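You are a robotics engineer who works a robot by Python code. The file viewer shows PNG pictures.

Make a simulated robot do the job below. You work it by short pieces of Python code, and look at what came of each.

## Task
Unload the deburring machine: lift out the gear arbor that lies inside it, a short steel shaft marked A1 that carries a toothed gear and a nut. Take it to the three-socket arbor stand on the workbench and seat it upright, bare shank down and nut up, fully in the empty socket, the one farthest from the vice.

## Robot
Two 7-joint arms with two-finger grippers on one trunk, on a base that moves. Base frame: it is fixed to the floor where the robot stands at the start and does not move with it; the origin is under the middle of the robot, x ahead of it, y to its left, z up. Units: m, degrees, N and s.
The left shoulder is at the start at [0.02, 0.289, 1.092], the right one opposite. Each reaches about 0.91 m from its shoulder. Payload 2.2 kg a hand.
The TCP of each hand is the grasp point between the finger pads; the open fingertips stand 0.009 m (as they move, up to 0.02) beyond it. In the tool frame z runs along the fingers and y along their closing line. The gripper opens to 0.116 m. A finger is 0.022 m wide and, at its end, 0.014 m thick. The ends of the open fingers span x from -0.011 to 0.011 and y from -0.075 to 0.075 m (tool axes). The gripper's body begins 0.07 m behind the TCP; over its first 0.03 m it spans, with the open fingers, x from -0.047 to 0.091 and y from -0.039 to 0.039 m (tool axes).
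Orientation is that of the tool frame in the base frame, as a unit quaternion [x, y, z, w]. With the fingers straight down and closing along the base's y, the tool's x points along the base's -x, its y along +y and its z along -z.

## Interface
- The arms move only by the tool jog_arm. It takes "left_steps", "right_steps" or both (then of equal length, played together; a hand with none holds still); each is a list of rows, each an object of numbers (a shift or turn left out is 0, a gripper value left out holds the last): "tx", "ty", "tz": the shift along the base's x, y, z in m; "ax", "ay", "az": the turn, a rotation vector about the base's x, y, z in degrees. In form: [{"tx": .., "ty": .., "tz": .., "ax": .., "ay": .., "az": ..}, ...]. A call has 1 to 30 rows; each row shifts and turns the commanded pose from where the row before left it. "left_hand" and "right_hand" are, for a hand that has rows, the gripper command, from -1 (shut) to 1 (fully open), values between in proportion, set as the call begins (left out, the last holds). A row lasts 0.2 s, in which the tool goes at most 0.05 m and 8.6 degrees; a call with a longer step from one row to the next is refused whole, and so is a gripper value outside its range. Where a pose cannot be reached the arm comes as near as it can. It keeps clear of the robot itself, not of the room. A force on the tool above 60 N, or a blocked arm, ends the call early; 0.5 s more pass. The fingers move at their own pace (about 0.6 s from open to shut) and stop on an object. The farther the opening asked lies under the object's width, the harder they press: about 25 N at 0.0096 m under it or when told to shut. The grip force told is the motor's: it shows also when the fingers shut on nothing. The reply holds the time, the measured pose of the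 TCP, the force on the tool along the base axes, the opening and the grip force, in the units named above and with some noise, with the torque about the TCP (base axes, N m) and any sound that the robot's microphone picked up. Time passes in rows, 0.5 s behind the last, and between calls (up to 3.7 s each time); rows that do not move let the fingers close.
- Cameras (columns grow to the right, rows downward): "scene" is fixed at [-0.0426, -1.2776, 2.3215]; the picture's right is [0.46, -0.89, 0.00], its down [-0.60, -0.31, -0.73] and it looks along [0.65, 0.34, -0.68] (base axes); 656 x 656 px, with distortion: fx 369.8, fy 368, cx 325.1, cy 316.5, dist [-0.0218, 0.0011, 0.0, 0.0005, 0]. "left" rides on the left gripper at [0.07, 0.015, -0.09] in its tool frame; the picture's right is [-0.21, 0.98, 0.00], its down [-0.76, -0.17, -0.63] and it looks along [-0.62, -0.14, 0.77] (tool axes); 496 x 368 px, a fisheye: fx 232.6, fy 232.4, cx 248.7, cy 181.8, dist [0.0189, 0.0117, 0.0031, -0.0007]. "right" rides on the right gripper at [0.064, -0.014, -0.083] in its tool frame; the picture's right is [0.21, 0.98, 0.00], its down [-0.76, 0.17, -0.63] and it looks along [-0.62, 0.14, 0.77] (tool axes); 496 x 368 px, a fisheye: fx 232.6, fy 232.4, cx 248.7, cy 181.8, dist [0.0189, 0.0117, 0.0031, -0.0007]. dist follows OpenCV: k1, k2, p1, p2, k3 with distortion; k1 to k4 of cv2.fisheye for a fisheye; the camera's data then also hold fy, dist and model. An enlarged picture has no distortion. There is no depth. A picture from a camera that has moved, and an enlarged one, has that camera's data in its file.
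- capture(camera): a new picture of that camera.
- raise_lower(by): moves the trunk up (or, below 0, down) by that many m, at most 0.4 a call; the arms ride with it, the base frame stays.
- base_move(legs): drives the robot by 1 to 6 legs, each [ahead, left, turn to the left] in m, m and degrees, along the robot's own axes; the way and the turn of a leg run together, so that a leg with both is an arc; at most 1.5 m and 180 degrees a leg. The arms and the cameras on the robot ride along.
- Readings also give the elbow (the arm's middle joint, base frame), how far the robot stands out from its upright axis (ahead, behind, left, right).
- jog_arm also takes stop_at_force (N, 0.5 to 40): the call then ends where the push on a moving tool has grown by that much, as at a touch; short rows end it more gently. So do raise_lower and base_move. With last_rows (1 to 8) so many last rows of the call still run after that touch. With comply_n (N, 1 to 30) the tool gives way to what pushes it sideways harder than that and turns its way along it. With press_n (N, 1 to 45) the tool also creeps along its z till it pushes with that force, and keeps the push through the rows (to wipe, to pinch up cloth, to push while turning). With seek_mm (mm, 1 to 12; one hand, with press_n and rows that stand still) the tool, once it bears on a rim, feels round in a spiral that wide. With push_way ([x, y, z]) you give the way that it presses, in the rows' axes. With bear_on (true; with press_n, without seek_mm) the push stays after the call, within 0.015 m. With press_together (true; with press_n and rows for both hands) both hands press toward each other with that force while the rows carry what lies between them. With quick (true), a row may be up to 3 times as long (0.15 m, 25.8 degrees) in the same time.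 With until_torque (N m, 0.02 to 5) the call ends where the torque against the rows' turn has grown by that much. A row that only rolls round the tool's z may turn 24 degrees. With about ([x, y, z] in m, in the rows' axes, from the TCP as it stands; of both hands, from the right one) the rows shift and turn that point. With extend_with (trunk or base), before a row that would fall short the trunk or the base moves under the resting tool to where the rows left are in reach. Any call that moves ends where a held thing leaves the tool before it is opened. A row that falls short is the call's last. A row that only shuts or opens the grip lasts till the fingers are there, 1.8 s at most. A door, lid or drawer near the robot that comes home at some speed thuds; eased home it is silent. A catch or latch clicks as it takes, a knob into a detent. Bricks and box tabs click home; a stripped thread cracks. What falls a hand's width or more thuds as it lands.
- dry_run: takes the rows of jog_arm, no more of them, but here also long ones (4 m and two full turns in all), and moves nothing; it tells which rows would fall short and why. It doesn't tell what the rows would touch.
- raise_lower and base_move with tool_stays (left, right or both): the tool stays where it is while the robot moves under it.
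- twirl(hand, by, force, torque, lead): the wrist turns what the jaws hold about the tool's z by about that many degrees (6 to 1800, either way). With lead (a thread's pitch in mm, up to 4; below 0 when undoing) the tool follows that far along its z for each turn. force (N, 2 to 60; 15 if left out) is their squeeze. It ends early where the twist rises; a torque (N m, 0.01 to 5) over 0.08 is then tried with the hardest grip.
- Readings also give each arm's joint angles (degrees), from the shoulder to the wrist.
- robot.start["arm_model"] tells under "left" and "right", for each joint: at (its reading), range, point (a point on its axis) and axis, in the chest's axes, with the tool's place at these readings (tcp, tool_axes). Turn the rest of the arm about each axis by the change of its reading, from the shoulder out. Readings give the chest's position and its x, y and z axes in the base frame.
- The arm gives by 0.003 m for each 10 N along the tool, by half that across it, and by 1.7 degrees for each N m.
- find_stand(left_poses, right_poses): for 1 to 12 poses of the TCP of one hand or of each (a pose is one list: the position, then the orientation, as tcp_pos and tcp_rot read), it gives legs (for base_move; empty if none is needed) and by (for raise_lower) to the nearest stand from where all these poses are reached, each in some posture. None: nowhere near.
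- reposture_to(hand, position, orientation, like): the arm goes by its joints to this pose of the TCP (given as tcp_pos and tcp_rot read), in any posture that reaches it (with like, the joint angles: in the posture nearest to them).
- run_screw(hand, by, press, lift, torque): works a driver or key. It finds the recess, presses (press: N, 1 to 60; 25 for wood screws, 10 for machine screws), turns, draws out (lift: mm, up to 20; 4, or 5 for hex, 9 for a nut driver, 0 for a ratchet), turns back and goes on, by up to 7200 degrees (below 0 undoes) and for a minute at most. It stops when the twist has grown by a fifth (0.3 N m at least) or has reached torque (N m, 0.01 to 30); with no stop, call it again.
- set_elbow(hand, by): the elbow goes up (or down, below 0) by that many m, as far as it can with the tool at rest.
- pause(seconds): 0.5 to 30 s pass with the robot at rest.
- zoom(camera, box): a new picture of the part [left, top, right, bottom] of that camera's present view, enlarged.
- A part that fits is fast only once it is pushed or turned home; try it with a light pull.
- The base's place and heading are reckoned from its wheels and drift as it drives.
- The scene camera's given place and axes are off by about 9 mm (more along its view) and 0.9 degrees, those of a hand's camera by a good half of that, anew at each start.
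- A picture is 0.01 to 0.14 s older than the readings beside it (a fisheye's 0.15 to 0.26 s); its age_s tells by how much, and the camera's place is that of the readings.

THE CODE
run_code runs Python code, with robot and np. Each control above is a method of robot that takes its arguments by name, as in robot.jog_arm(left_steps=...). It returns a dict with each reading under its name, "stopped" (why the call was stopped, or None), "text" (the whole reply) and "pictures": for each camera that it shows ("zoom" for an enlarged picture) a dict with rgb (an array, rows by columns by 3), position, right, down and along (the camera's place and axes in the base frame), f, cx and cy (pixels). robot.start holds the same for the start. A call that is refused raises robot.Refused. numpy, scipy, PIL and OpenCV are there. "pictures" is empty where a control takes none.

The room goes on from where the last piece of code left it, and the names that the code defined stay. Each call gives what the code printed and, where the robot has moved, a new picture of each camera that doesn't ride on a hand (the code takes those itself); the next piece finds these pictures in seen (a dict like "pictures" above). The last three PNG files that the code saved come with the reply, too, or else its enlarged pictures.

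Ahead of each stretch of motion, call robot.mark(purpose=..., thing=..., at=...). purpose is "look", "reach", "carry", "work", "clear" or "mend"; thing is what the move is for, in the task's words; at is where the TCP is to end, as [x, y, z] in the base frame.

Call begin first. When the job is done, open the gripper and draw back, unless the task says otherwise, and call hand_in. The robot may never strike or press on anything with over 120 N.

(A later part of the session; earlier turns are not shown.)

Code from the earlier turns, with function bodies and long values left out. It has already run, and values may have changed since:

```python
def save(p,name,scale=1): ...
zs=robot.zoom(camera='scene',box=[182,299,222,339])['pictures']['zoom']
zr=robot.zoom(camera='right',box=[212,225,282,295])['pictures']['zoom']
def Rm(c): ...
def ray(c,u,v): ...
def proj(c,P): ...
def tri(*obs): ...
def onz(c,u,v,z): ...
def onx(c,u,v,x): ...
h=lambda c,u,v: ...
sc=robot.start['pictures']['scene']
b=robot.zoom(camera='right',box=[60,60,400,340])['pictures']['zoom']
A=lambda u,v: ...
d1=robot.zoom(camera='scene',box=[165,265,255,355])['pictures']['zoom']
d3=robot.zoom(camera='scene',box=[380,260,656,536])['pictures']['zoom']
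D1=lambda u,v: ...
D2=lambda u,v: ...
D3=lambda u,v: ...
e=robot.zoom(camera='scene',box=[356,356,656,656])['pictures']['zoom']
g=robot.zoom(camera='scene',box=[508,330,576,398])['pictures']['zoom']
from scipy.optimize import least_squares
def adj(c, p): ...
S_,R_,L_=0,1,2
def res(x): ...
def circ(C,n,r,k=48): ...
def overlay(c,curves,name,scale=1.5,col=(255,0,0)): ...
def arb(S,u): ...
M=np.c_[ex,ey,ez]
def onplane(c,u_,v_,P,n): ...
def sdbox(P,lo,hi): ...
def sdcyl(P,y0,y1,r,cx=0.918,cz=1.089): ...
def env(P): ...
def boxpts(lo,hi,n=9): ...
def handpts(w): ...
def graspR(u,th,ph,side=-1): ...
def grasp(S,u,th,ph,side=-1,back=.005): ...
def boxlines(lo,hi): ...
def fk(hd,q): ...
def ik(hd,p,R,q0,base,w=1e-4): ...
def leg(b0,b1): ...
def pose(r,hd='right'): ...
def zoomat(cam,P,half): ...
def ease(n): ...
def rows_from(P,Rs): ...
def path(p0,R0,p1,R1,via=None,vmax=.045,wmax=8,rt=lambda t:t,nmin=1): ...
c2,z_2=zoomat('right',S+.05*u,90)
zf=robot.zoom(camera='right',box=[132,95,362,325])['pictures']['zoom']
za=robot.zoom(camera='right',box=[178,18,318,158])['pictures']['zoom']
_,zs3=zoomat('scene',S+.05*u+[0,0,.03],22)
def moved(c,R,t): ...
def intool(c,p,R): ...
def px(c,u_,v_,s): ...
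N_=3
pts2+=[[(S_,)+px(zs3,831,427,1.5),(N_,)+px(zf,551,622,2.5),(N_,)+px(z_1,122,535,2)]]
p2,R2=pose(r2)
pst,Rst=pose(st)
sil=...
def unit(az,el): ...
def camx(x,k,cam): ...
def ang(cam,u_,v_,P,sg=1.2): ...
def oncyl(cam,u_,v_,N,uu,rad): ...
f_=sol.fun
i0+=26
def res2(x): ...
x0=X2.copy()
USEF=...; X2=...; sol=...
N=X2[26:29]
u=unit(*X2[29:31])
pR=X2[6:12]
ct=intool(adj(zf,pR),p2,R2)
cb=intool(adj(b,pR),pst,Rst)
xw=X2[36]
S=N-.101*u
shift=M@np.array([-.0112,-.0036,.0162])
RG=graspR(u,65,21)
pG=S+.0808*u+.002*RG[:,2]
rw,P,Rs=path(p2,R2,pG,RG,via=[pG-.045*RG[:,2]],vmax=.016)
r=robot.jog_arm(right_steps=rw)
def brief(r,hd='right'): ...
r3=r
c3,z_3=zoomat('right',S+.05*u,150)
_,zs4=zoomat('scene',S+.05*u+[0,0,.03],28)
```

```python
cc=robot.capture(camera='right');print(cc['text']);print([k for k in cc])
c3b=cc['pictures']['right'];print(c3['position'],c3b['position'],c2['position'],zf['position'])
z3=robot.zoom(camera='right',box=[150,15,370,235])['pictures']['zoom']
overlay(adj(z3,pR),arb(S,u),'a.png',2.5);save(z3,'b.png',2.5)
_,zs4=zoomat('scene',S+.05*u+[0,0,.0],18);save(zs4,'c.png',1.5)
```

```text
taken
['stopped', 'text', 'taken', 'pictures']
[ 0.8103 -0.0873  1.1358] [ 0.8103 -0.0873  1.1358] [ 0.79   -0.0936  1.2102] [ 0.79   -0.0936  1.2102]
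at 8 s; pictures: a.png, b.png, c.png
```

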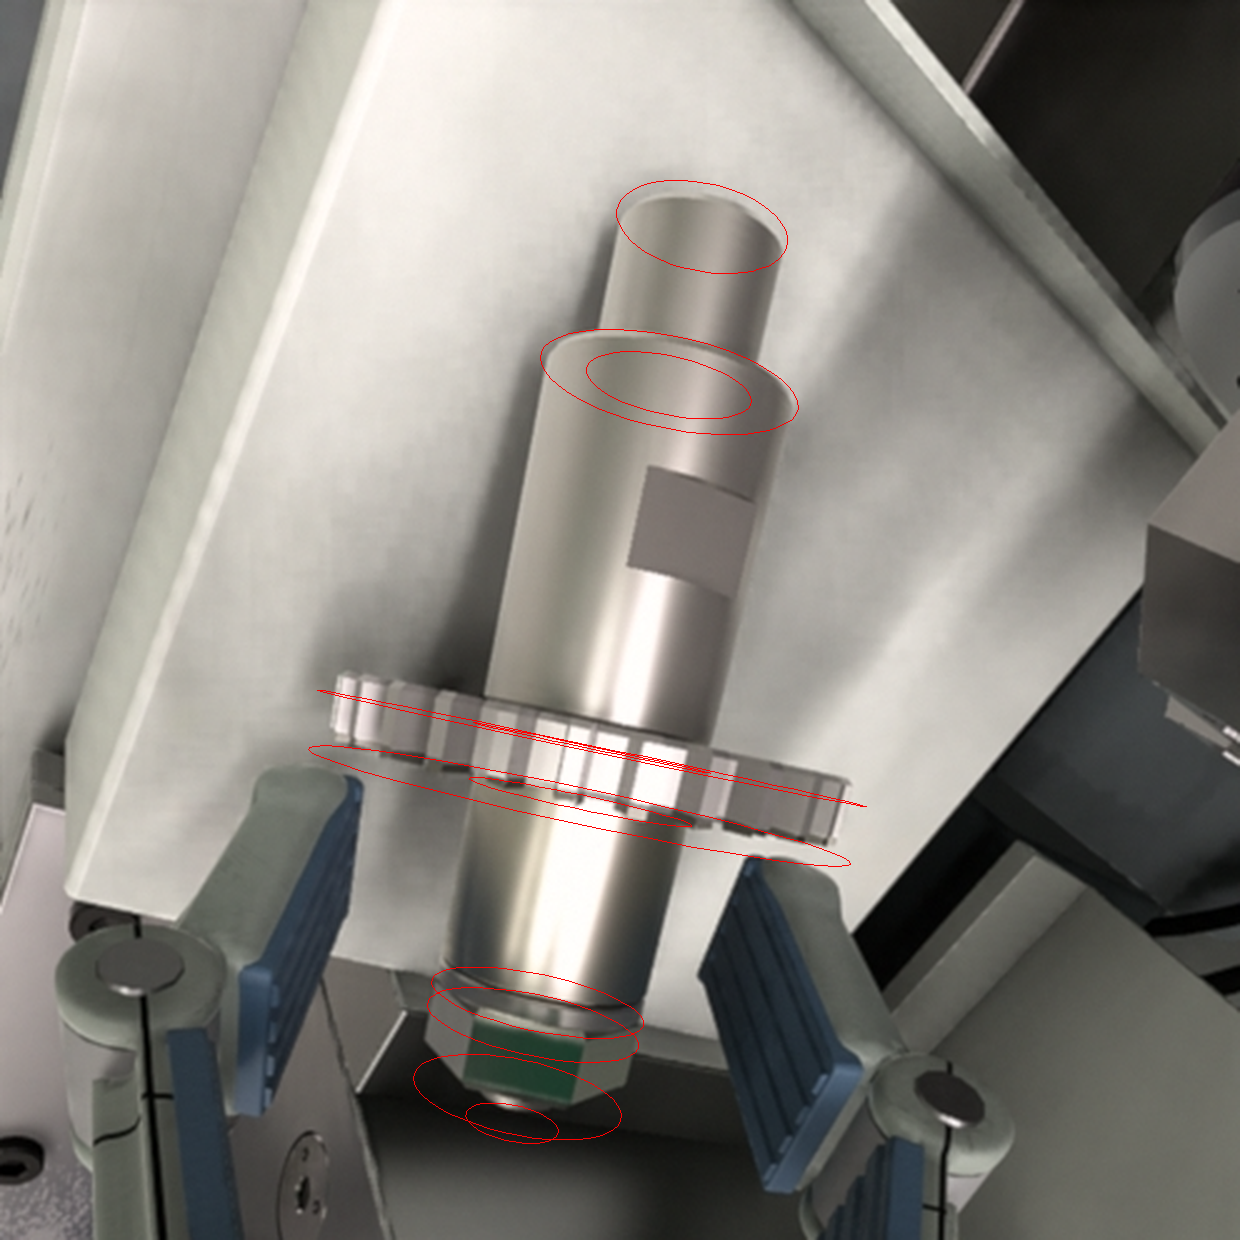

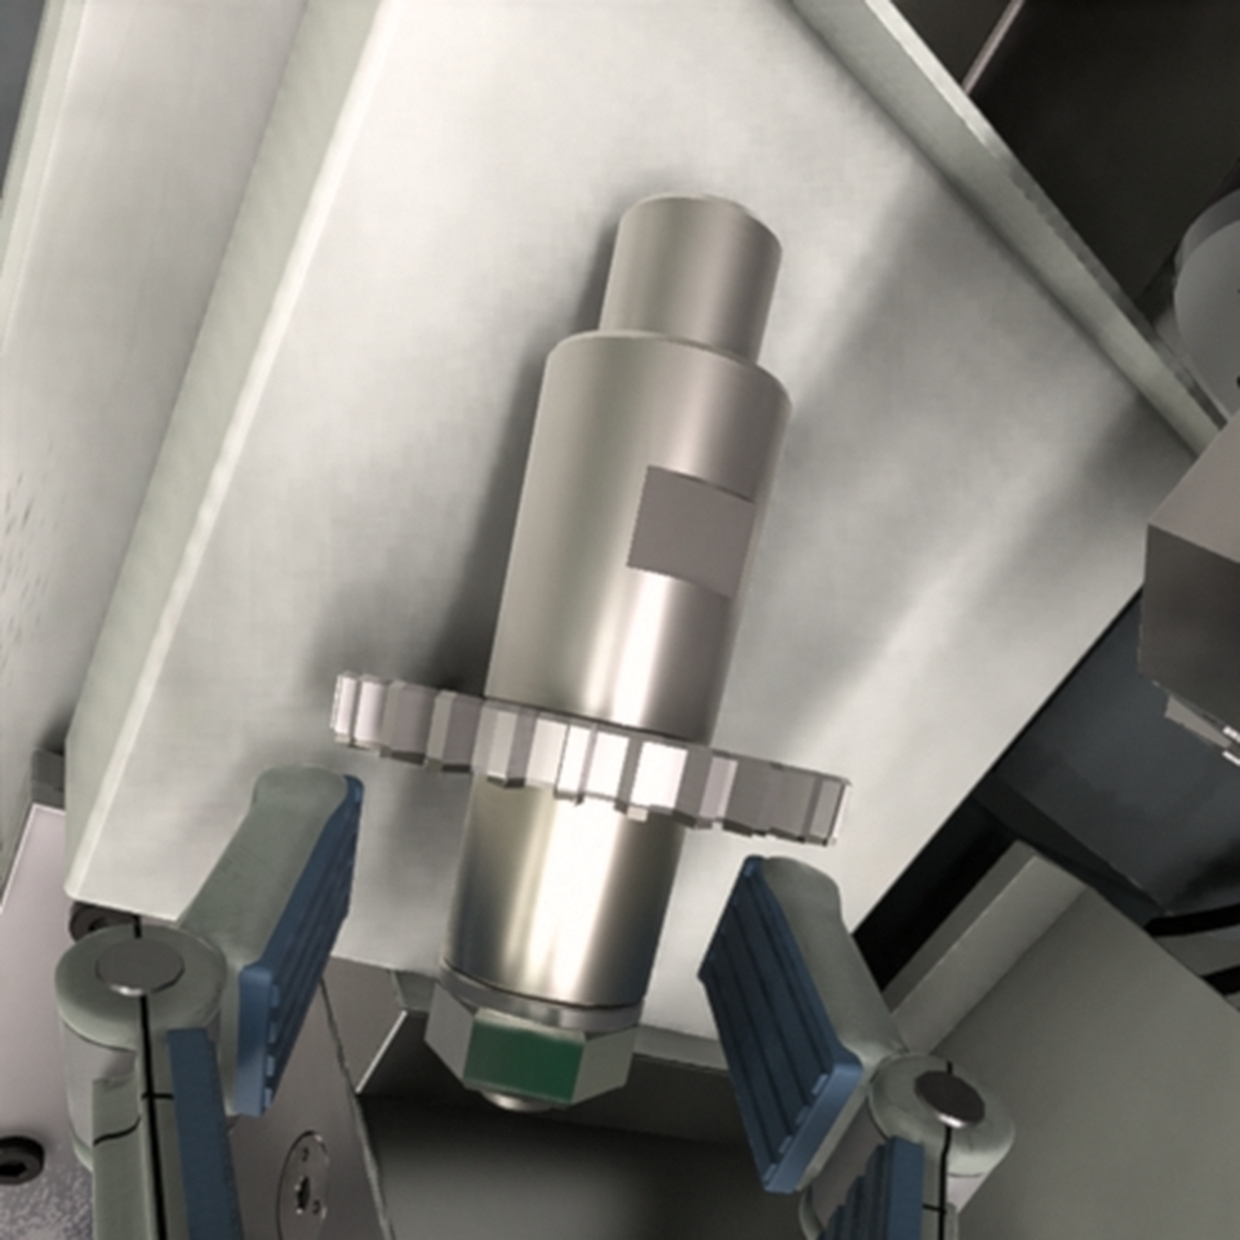

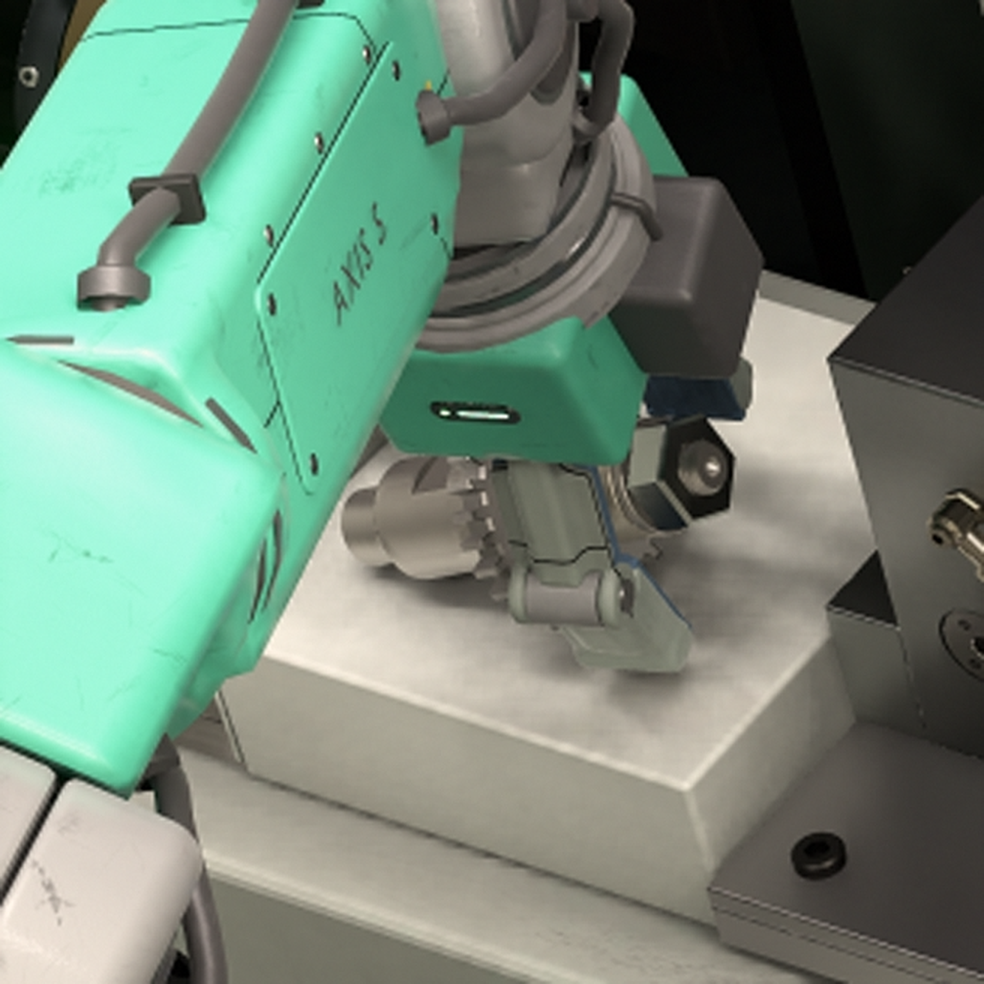

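```python
p3,R3=pose(r3)
dy=float((S+.075*u-p3)@R3[:,1]);print(dy)
d=R3[:,1]*dy
robot.mark(purpose='reach',thing='gear arbor A1',at=[float(v) for v in p3+d])
r=robot.jog_arm(right_steps=[dict(tx=float(d[0]),ty=float(d[1]),tz=float(d[2])),{},{},{}],right_hand=-1)
brief(r);r4=r
z4=robot.zoom(camera='right',box=[150,15,370,235])['pictures']['zoom']
overlay(adj(z4,pR),arb(S,u),'a.png',2.5)
```

```text
0.0015902944962099647
{'stopped': None, 't': 9.0, 'right_tcp_pos': [0.8722, -0.1273, 1.0622], 'right_tcp_rot': [0.542, 0.823, 0.147, 0.086], 'right_ft_force': [-1.2, -0.8, 0.1], 'right_mean force': [-0.51, 0.3, 0.15], 'right_torque': [-0.02, 0.01, 0.0], 'right_grip_width': 0.0208, 'right_gripper_force': 24.5, 'right_joint angles': [137.9, 26.4, 18.7, 68.1, -35.4, -56.2, 100.0], 'right_elbow': [0.5152, -0.3218, 1.3195], "right joints allow a turn about the tool's z of": [120.0, -280.0], 'robot x, y, heading': [0.0811, -0.0407, 26.4], 'stands out': [0.702, 0.309, 0.405, 0.518], 'chest position': [0.088, -0.0434, 1.0918]}
at 9 s; pictures: scene, a.png
```

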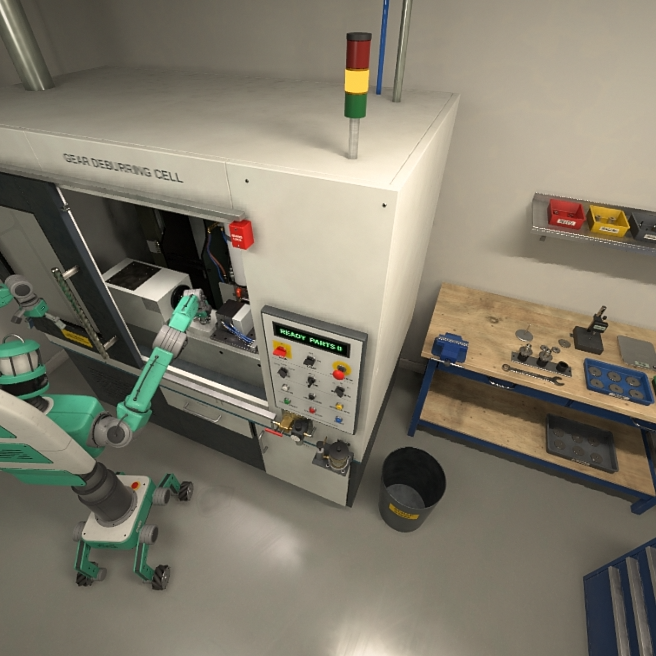

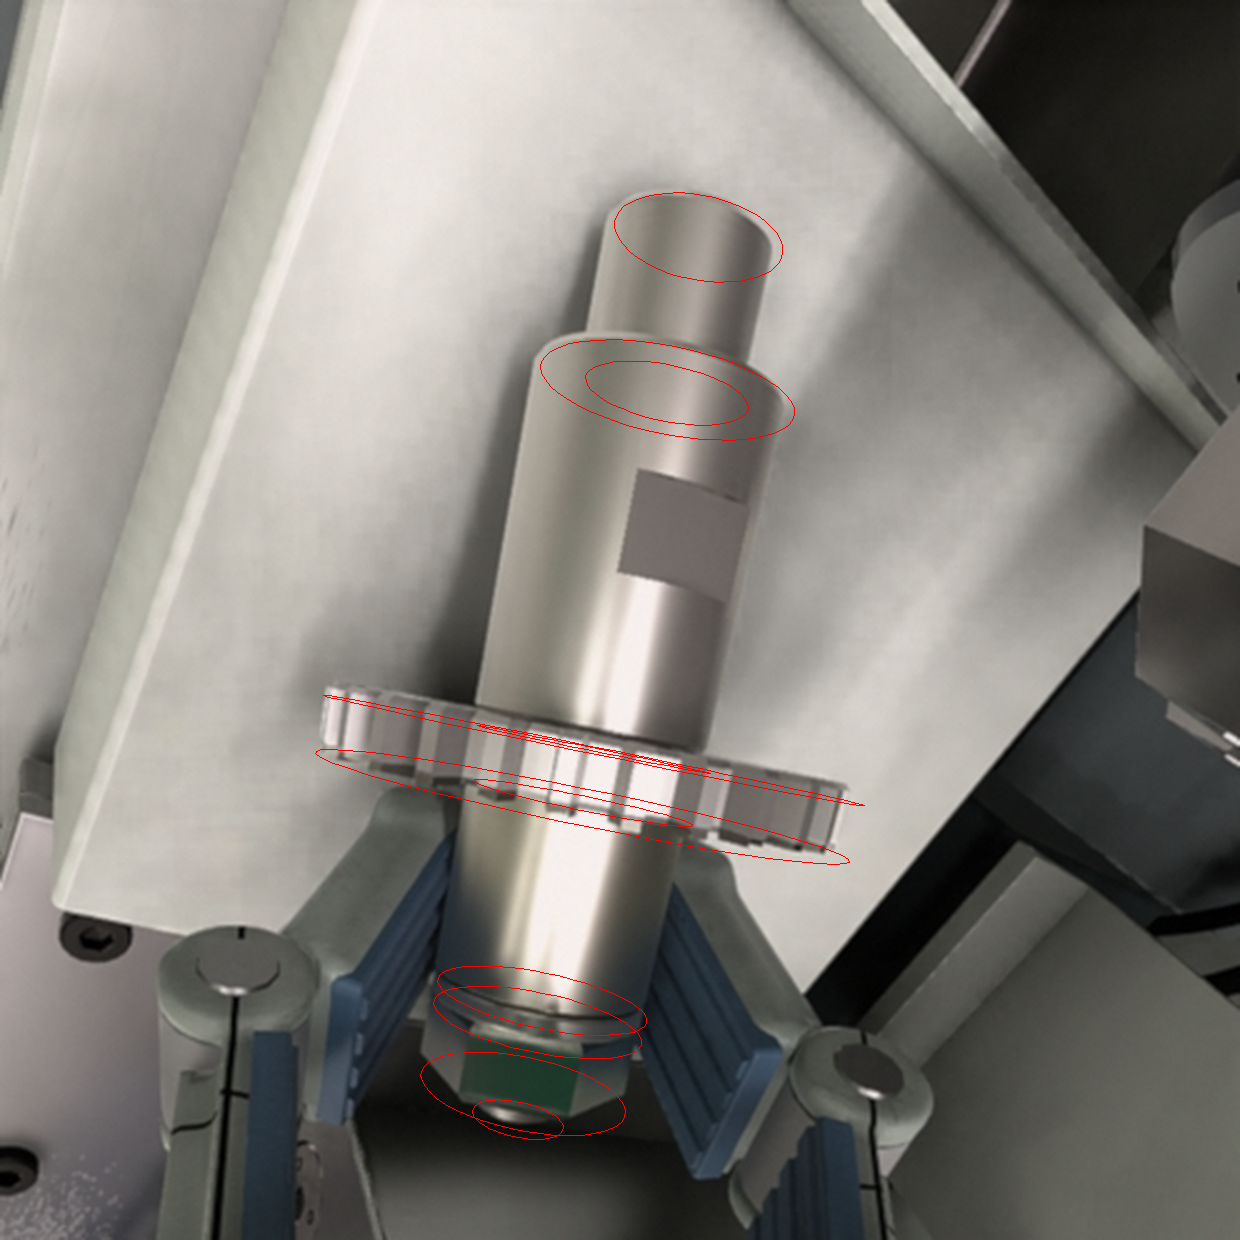

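```python
p4,R4=pose(r4)
pL1=p4+np.array([-.028,-.012,.06])
rw,P,Rs=path(p4,R4,pL1,R4,via=[p4+[-.005,-.003,.03]],vmax=.016)
robot.mark(purpose='carry',thing='gear arbor A1',at=[float(v) for v in pL1])
r=robot.jog_arm(right_steps=rw+[{}])
brief(r);r5=r
z5=robot.zoom(camera='right',box=[150,15,370,235])['pictures']['zoom']
p5,R5=pose(r5)
St=R4.T@(S-p4);ut=R4.T@u
overlay(adj(z5,pR),arb(p5+R5@St,R5@ut),'a.png',2.5)
_,zs5=zoomat('scene',p5,28);save(zs5,'b.png',1.5)
g_=camx(X2,S_,g);d3_=camx(X2,S_,d3);sc_=camx(X2,S_,sc);e_c=camx(X2,S_,e)
for z in(.82,.85,.88,.91):
    n1=onz(*px(g_,306,214,1.5),z+.101);n2=onz(*px(g_,594,291,1.5),z+.101);s1=onz(*px(g_,80,378,1.5),z);s2=onz(*px(g_,888,596,1.5),z)
    gs=[onz(*px(g_,a_,b_,1.5),z+.0598) for a_,b_ in((447,350),(643,404))]
    print(z,n1,n2,(s1+s2)/2,2*n2-n1,np.linalg.norm(n2-n1),np.linalg.norm(gs[0]-gs[1]),onz(*px(g_,799,504,1.5),z+.03))
print('legs',onz(*px(d3_,116,621,1.5),0),onz(*px(d3_,889,895,1.5),0))
print('bin',[onz(*px(e_c,a_,b_,1.5),0) for a_,b_ in((76,480),(100,535),(160,561),(205,542))])
print('cab',[onz(*px(e_c,a_,b_,1.5),0) for a_,b_ in((733,714),(755,980))])
```

```text
{'stopped': 'stopped in row 7 (right hand): the held thing left the tool; the commanded pose is now the measured one', 't': 10.6, 'right_tcp_pos': [0.8437, -0.1404, 1.1221], 'right_tcp_rot': [0.542, 0.823, 0.146, 0.086], 'right_ft_force': [-1.0, -0.2, 0.5], 'right_torque': [0.01, 0.02, 0.01], 'right_grip_width': 0.0, 'right_gripper_force': 19.7, 'right_joint angles': [145.6, 27.0, 18.7, 70.7, -35.6, -61.8, 100.8], 'right_elbow': [0.4848, -0.3387, 1.3446], "right joints allow a turn about the tool's z of": [120.0, -280.0], 'robot x, y, heading': [0.0811, -0.0407, 26.4], 'stands out': [0.665, 0.309, 0.405, 0.522], 'chest position': [0.0887, -0.0427, 1.0904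]}
0.82 [ 1.6075 -1.6141  0.921 ] [ 1.6156 -1.7104  0.921 ] [ 1.6082 -1.7091  0.82  ] [ 1.6236 -1.8067  0.921 ] 0.09660897949818045 0.06579373450650965 [ 1.6206 -1.8058  0.85  ]
0.85 [ 1.572  -1.6068  0.951 ] [ 1.5799 -1.701   0.951 ] [ 1.575  -1.7004  0.85  ] [ 1.5878 -1.7953  0.951 ] 0.09454029084451418 0.06442513941985516 [ 1.5865 -1.795   0.88  ]
0.88 [ 1.5364 -1.5996  0.981 ] [ 1.5441 -1.6917  0.981 ] [ 1.5418 -1.6917  0.88  ] [ 1.5519 -1.7839  0.981 ] 0.09247160219084745 0.06305654433320067 [ 1.5524 -1.7842  0.91  ]
0.91 [ 1.5009 -1.5923  1.011 ] [ 1.5084 -1.6824  1.011 ] [ 1.5087 -1.6831  0.91  ] [ 1.516  -1.7725  1.011 ] 0.09040291353718116 0.06168794924654644 [ 1.5183 -1.7733  0.94  ]
legs [ 1.3873 -1.2149  0.    ] [ 1.5102 -2.5278  0.    ]
bin [array([ 0.8466, -1.1769,  0.    ]), array([ 0.7783, -1.2508,  0.    ]), array([ 0.7884, -1.3617,  0.    ]), array([ 0.8566, -1.4243,  0.    ])]
cab [array([ 1.0126, -2.2781,  0.    ]), array([ 0.6652, -2.3062,  0.    ])]
at 11 s; pictures: scene, a.png, b.png
```

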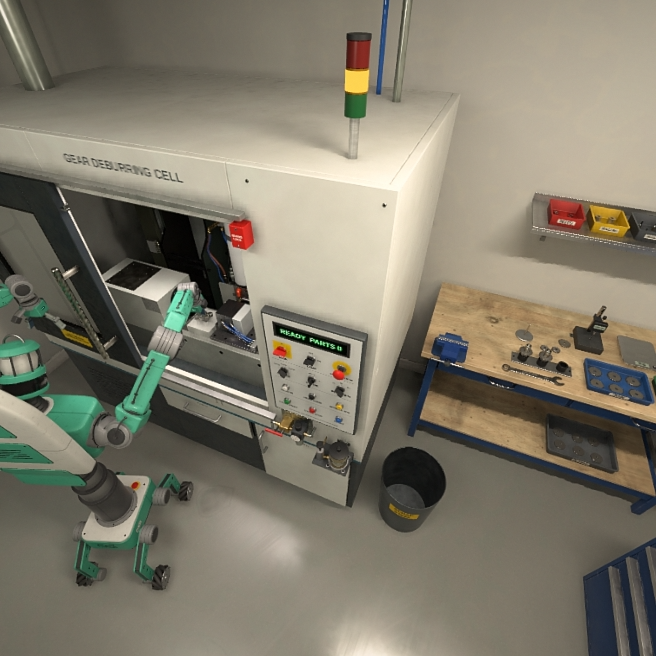

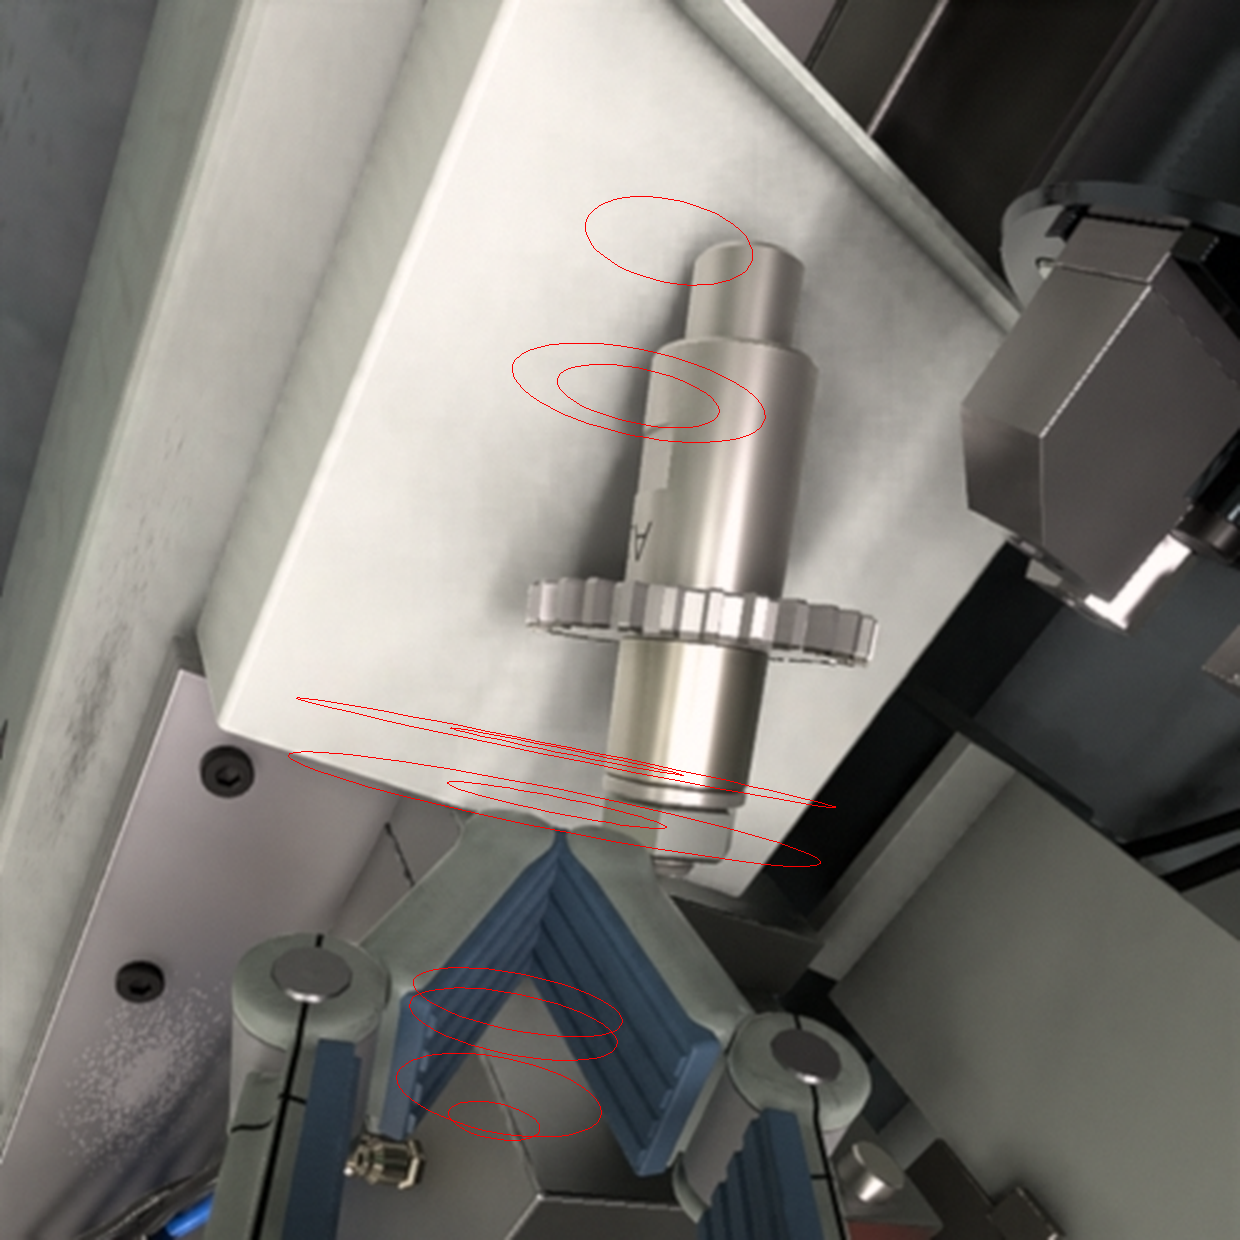

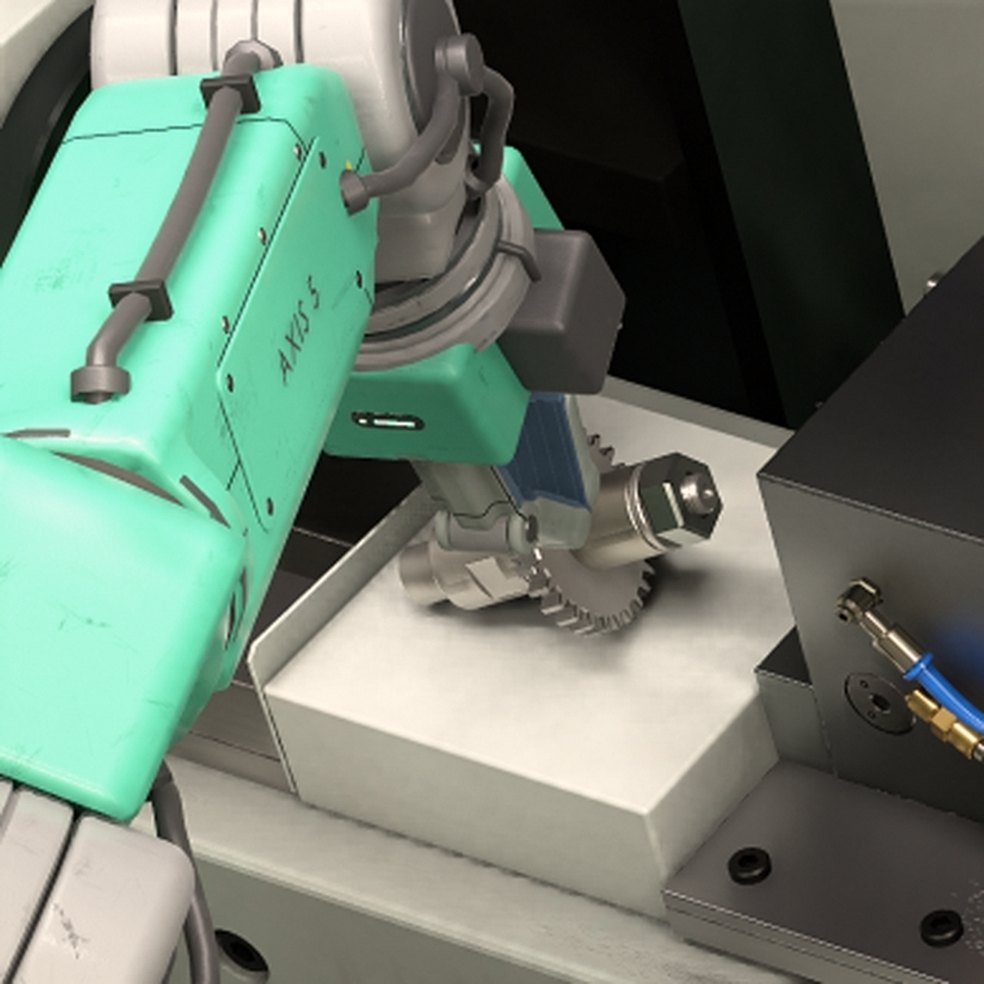

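```python
print(r5['text'])
robot.mark(purpose='mend',thing='gear arbor A1',at=[float(v) for v in p5])
r=robot.pause(seconds=0.5);brief(r);r6=r;p6,R6=pose(r)
z6=robot.zoom(camera='right',box=[205,35,345,175])['pictures']['zoom'];save(z6,'a.png',2.5)
_,zs6=zoomat('scene',S+.06*u,18);save(zs6,'b.png',1.5)
c6=robot.capture(camera='right')['pictures']['right'];save(c6,'c.png',2.5)
```

```text
t: 10.6
left_tcp_pos: [0.3702, 0.2361, 1.2701]
left_tcp_rot: [-0.227, 0.974, 0.001, -0.001]
left_ft_force: [-0.3, 0.4, 0.9]
left_torque: [0.01, 0.01, 0.01]
left_grip_width: 0.1145
left_gripper_force: 0.1
left_joint angles: [169.2, 9.8, 40.6, 86.6, -14.5, -91.2, 39.0]
left_elbow: [0.0388, 0.3025, 1.4422]
right_tcp_pos: [0.8437, -0.1404, 1.1221]
right_tcp_rot: [0.542, 0.823, 0.146, 0.086]
right_ft_force: [-1.0, -0.2, 0.5]
right_torque: [0.01, 0.02, 0.01]
right_grip_width: 0.0
right_gripper_force: 19.7
right_joint angles: [145.6, 27.0, 18.7, 70.7, -35.6, -61.8, 100.8]
right_elbow: [0.4848, -0.3387, 1.3446]
right joints allow a turn about the tool's z of: [120.0, -280.0]
trunk travel left (down, up): [-0.235, 0.255]
robot x, y, heading: [0.0811, -0.0407, 26.4]
stands out: [0.665, 0.309, 0.405, 0.522]
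chest position: [0.0887, -0.0427, 1.0904]
chest axes: [[0.8965, 0.443, -0.0035], [-0.443, 0.8965, 0.0015], [0.0038, 0.0002, 1.0]]
stopped in row 7 (right hand): the held thing left the tool; the commanded pose is now the measured one
{'stopped': None, 't': 11.6, 'right_tcp_pos': [0.8441, -0.1405, 1.122], 'right_tcp_rot': [0.541, 0.823, 0.146, 0.086], 'right_ft_force': [-0.2, -1.1, -0.2], 'right_mean force': [-0.31, 0.01, 0.38], 'right_torque': [-0.02, 0.02, 0.03], 'right_grip_width': 0.0, 'right_gripper_force': 19.9, 'right_joint angles': [145.5, 27.0, 18.7, 70.6, -35.6, -61.9, 100.7], 'right_elbow': [0.4877, -0.3419, 1.3443], 'robot x, y, heading': [0.0811, -0.0407, 26.4], 'stands out': [0.666, 0.309, 0.405, 0.522], 'chest position': [0.0887, -0.0427, 1.0904]}
at 12 s; pictures: scene, a.png, b.png, c.png
```

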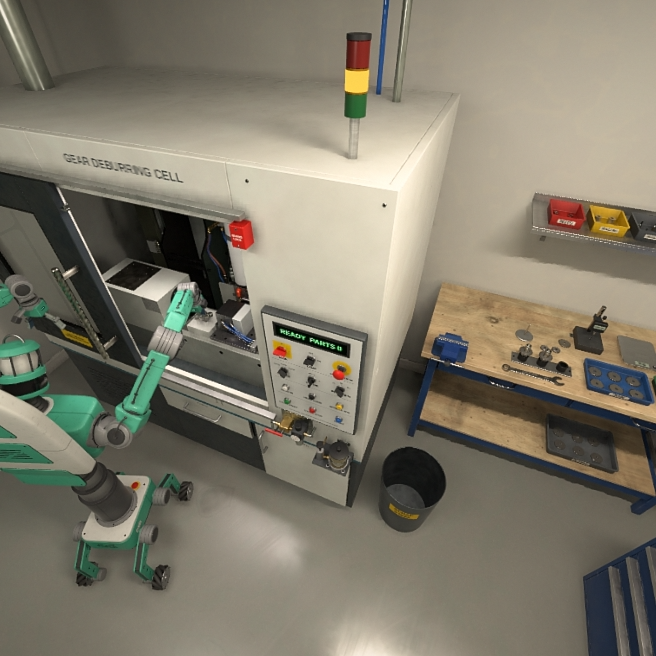

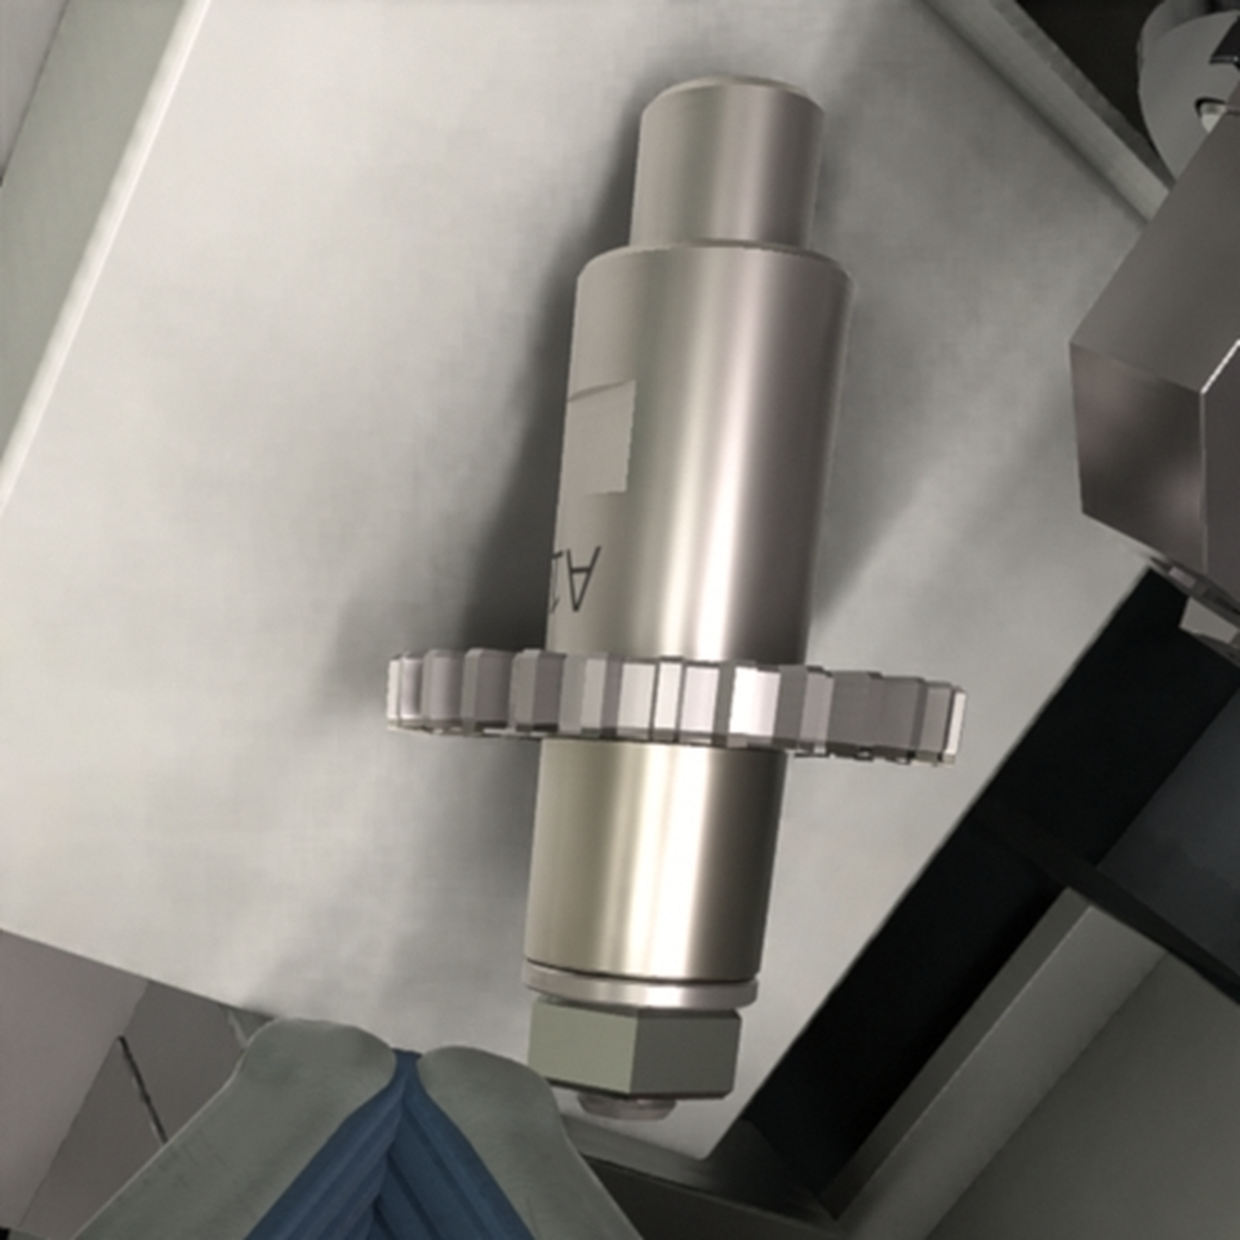

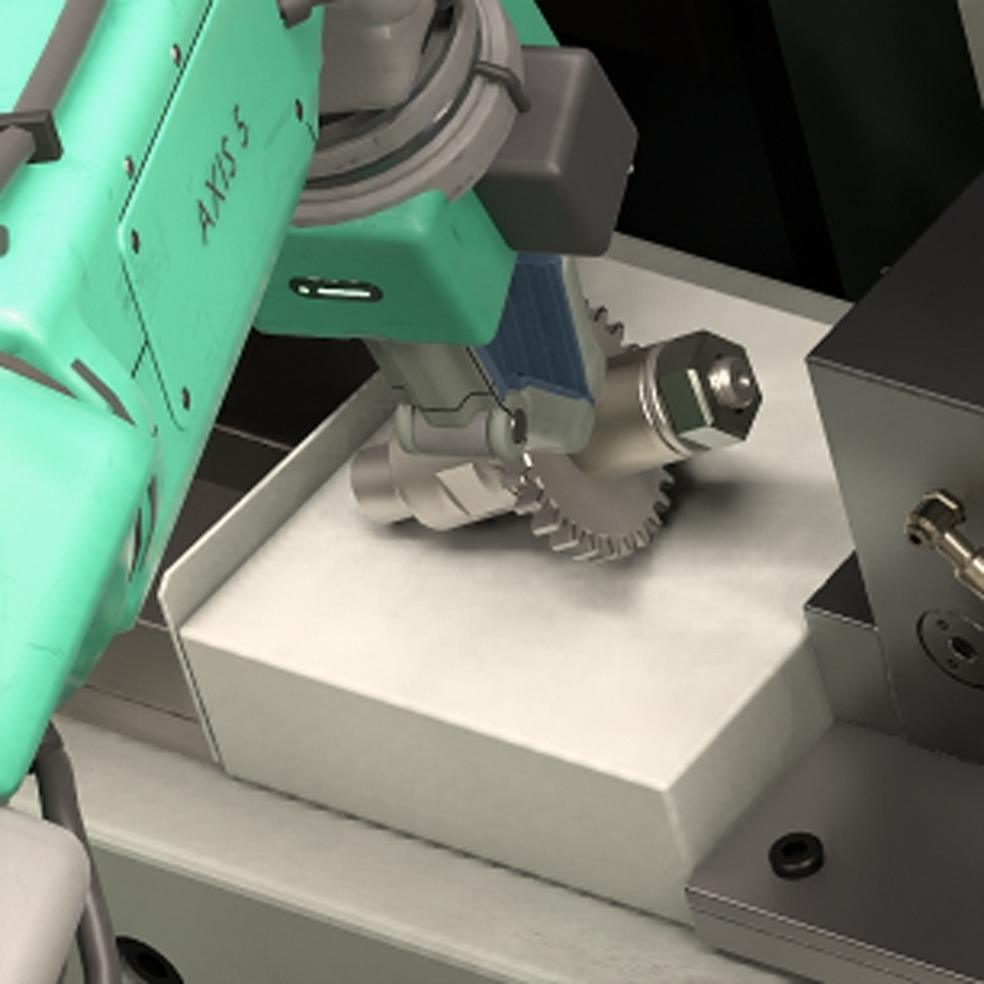

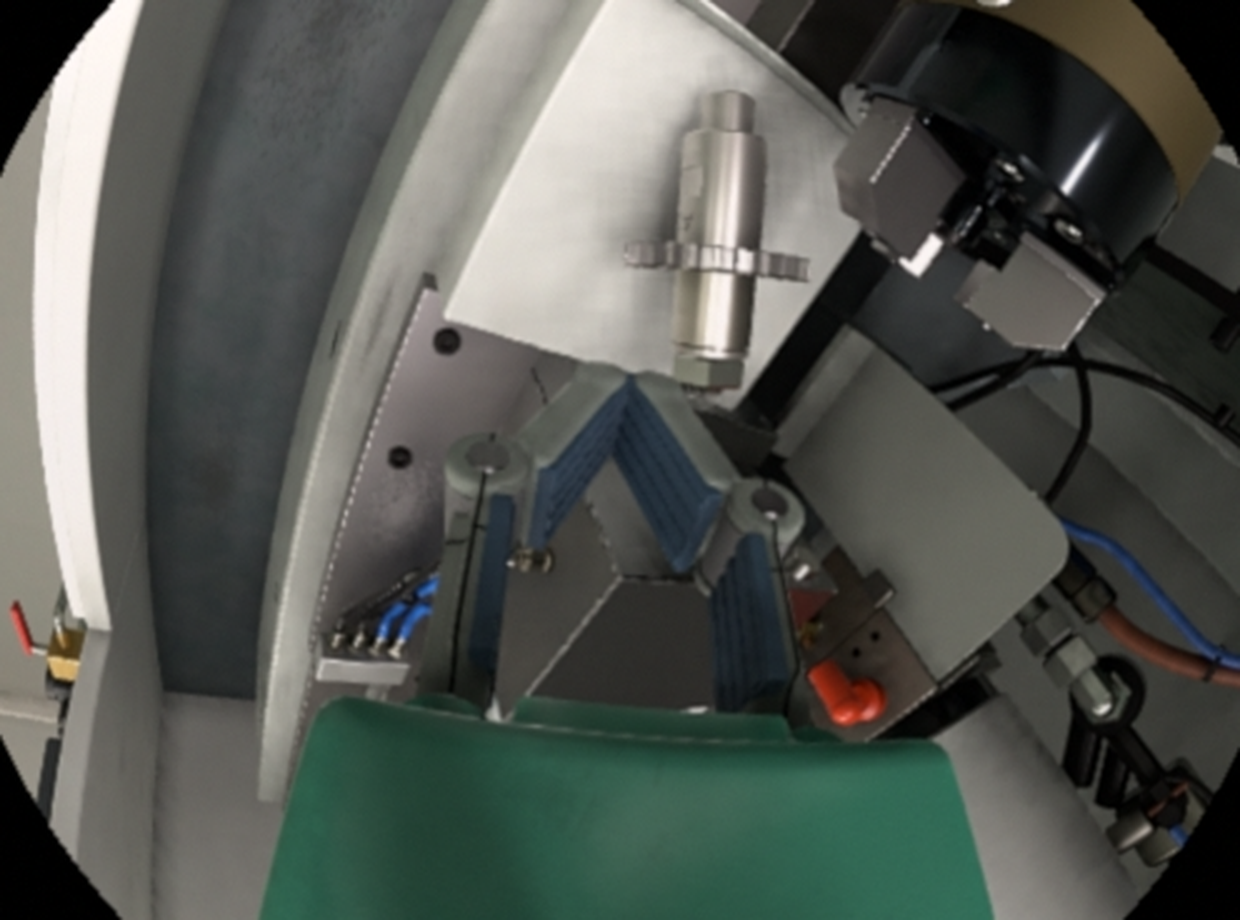

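```python
RAD=[.014,.0133,.009,.0303]
def fit_arbor(sils,rings,ptsN,S0,u0,extra=None):
    def f(x):
        Sx=x[:3];uu=unit(*x[3:5]) if len(x)==5 else None
        r=[]
        for cam,s_,ri,L in sils:
            for a_,b_ in L:
                o,d=ray(*px(cam,a_,b_,s_));n=np.cross(d,uu);n/=np.linalg.norm(n)
                r.append((abs((Sx-o)@n)-RAD[ri])/max(np.linalg.norm(Sx-o)*.8/cam['f'],cam.get('sg',0)))
        for cam,s_,ss,rr,L in rings:
            cp=proj(cam,circ(Sx+ss*uu,uu,rr,721))
            for a_,b_ in L:
                q=np.array(px(cam,a_,b_,s_)[1:]);i=min(np.argmin(np.linalg.norm(cp-q,axis=1)),719);t=cp[i+1]-cp[i];t/=np.linalg.norm(t)
                r.append((t[0]*(q-cp[i])[1]-t[1]*(q-cp[i])[0])/.8)
        for cam,s_,ss,a_,b_,sg in ptsN: r+=ang(*px(cam,a_,b_,s_),Sx+ss*uu,sg)
        if extra: r+=extra(Sx,uu)
        return np.array(r)
    s=least_squares(f,np.r_[S0,np.arctan2(u0[1],u0[0]),np.arcsin(u0[2])],x_scale=[.001]*3+[.01]*2,loss='soft_l1')
    return s.x[:3],unit(*s.x[3:5]),s
z6_=adj(z6,pR);zs6_=camx(X2,S_,zs6);zs6_['sg']=.001
N0=tri(px(z6_,628,1112,2.5),px(zs6_,741,385,1.5));print(N0)
S0=onz(*px(z6_,733,108,2.5),S[2]);u0=N0[0]-S0;print(S0,np.linalg.norm(u0));u0/=np.linalg.norm(u0)
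S6,u6,s_=fit_arbor([(z6_,2.5,0,[(577,290),(547,640),(852,290),(808,655)]),(z6_,2.5,1,[(541,750),(526,950),(785,760),(760,965)]),(z6_,2.5,2,[(641,125),(630,240),(823,120),(812,240)]),(zs6_,1.5,1,[(615,355),(610,478),(660,464)])],
 [(z6_,2.5,.0845,.0133,[(580,973),(650,979),(720,979)]),(z6_,2.5,.015,.014,[(640,247),(720,243),(800,249)]),(z6_,2.5,0,.009,[(690,79),(735,75),(780,81)])],
 [(z6_,2.5,.101,628,1112,2),(zs6_,1.5,.101,741,385,3)],S0,u0)
print(S6,u6,np.degrees(np.arcsin(u6[2])),s_.cost,s_.fun.round(1))
G6=S6+.0567*u6;print('gear',G6)
for a_,b_ in((388,692),(964,725)):
    o,d=ray(*px(z6_,a_,b_,2.5));n=np.cross(d,u6);n/=np.linalg.norm(n);print('gear r',abs((S6-o)@n))
print('gear faces',[oncyl(*px(z6_,a_,b_,2.5),S6,u6,.03) for a_,b_ in[(670,657),(664,742)]])
z4_=adj(z4,pR);c6_=adj(c6,pR);zs_=camx(X2,S_,zs);za_=adj(za,pR);d1_=camx(X2,S_,d1);zr_=camx(X2,R_,zr)
for nm,o_ in dict(jawA=[px(z6_,1071,343,2.5),px(z4_,1143,526,2.5),px(za_,1109,453,2.5),(zs_,221,192)],jawB=[px(z6_,1083,511,2.5),px(z4_,1135,675,2.5),px(za_,1131,611,2.5)],jawC=[px(z6_,1202,393,2.5),px(za_,1215,495,2.5),(zs_,205,162)],tailc=[px(c6_,622,577,2.5),px(zs6_,809,358,1.5)],centre=[px(adj(zf,pR),744,542,2.5),px(d1_,655,405,1.5)],trayc=[px(c6_,446,317,2.5),px(zs6_,666,790,1.5),px(z4_,55,903,2.5)]).items():
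    P_,e_=tri(*o_);print(nm,P_,P_@M,e_)
J=tri(px(d1_,360,459,1.5),px(zr_,595,775,2));print(J,J[0]@M)
ct=intool(adj(zf,pR),p2,R2)
for zz in(-.07,-.075,-.08): print(onz(*px(ct,75,928,2.5),zz),onz(*px(ct,1240,1035,2.5),zz))
ct6=intool(c6_,p6,R6);print('closed tip',onx(*px(ct6,631,378,2.5),.0108),'hinge',onx(*px(ct6,487,456,2.5),.0119),onx(*px(ct6,768,501,2.5),.0119),'padbase',onx(*px(ct6,710,492,2.5),.0108))
cs6=intool(zs6_,p6,R6)
print([onz(*px(cs6,a_,b_,1.5),-.075) for a_,b_ in((490,343),(262,332),(600,255),(518,250))])
```

```text
(array([ 0.9045, -0.1372,  1.0718]), array([0.0007, 0.0007]))
[ 0.8666 -0.0519  1.0336] 0.10079471001230589
[ 0.8676 -0.0519  1.0322] [ 0.3739 -0.8435  0.3857] 22.689566089311718 5.709069759123227 [-0.2 -0.2 -0.7  0.6  1.  -0.  -0.6 -0.  -0.1 -0.  -0.3  1.1  0.8 -0.8
 -0.7 -0.3  0.3  1.6 -0.9 -1.5  0.1  0.6  0.5 -0.2  0.4  0.9  0.1  0.
 -0.7 -0.7]
gear [ 0.8888 -0.0997  1.054 ]
gear r 0.03091065573309028
gear r 0.03106396189952156
gear faces [0.0532, 0.0607]
jawA [ 0.8718 -0.0578  1.0907] [ 0.8634 -0.1336  1.0907] [0.0002 0.0016 0.0002 0.0016]
jawB [ 0.8869 -0.0648  1.0873] [ 0.8779 -0.1419  1.0873] [0.0004 0.0002 0.0003]
jawC [ 0.8692 -0.0585  1.1087] [ 0.8608 -0.134   1.1087] [0.0001 0.0001 0.0001]
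tailc [ 0.8834 -0.1854  1.1161] [ 0.8639 -0.2617  1.1161] [0.0002 0.0002]
centre [ 0.9582 -0.1757  1.1009] [ 0.9393 -0.2586  1.1009] [0.0204 0.0204]
trayc [ 0.8276 -0.1681  1.0232] [ 0.8098 -0.2396  1.0232] [0.0008 0.0003 0.0011]
(array([ 0.8847, -0.0708,  1.1061]), array([0.0014, 0.0014])) [ 0.8751 -0.1477  1.1061]
[ 0.0094 -0.0365 -0.07  ] [ 0.0106  0.0422 -0.07  ]
[ 0.021  -0.0331 -0.075 ] [ 0.022  0.032 -0.075]
[ 0.0327 -0.0297 -0.08  ] [ 0.0335  0.0219 -0.08  ]
closed tip [0.0108 0.0024 0.0121] hinge [ 0.0119 -0.0236 -0.0235] [ 0.0119  0.0278 -0.0231] padbase [ 0.0108  0.0169 -0.0219]
[array([-0.0228, -0.0299, -0.075 ]), array([ 0.0252, -0.0308, -0.075 ]), array([-0.0409, -0.0076, -0.075 ]), array([-0.0235, -0.0077, -0.075 ])]
at 12 s; pictures: none, as the robot has not moved
```

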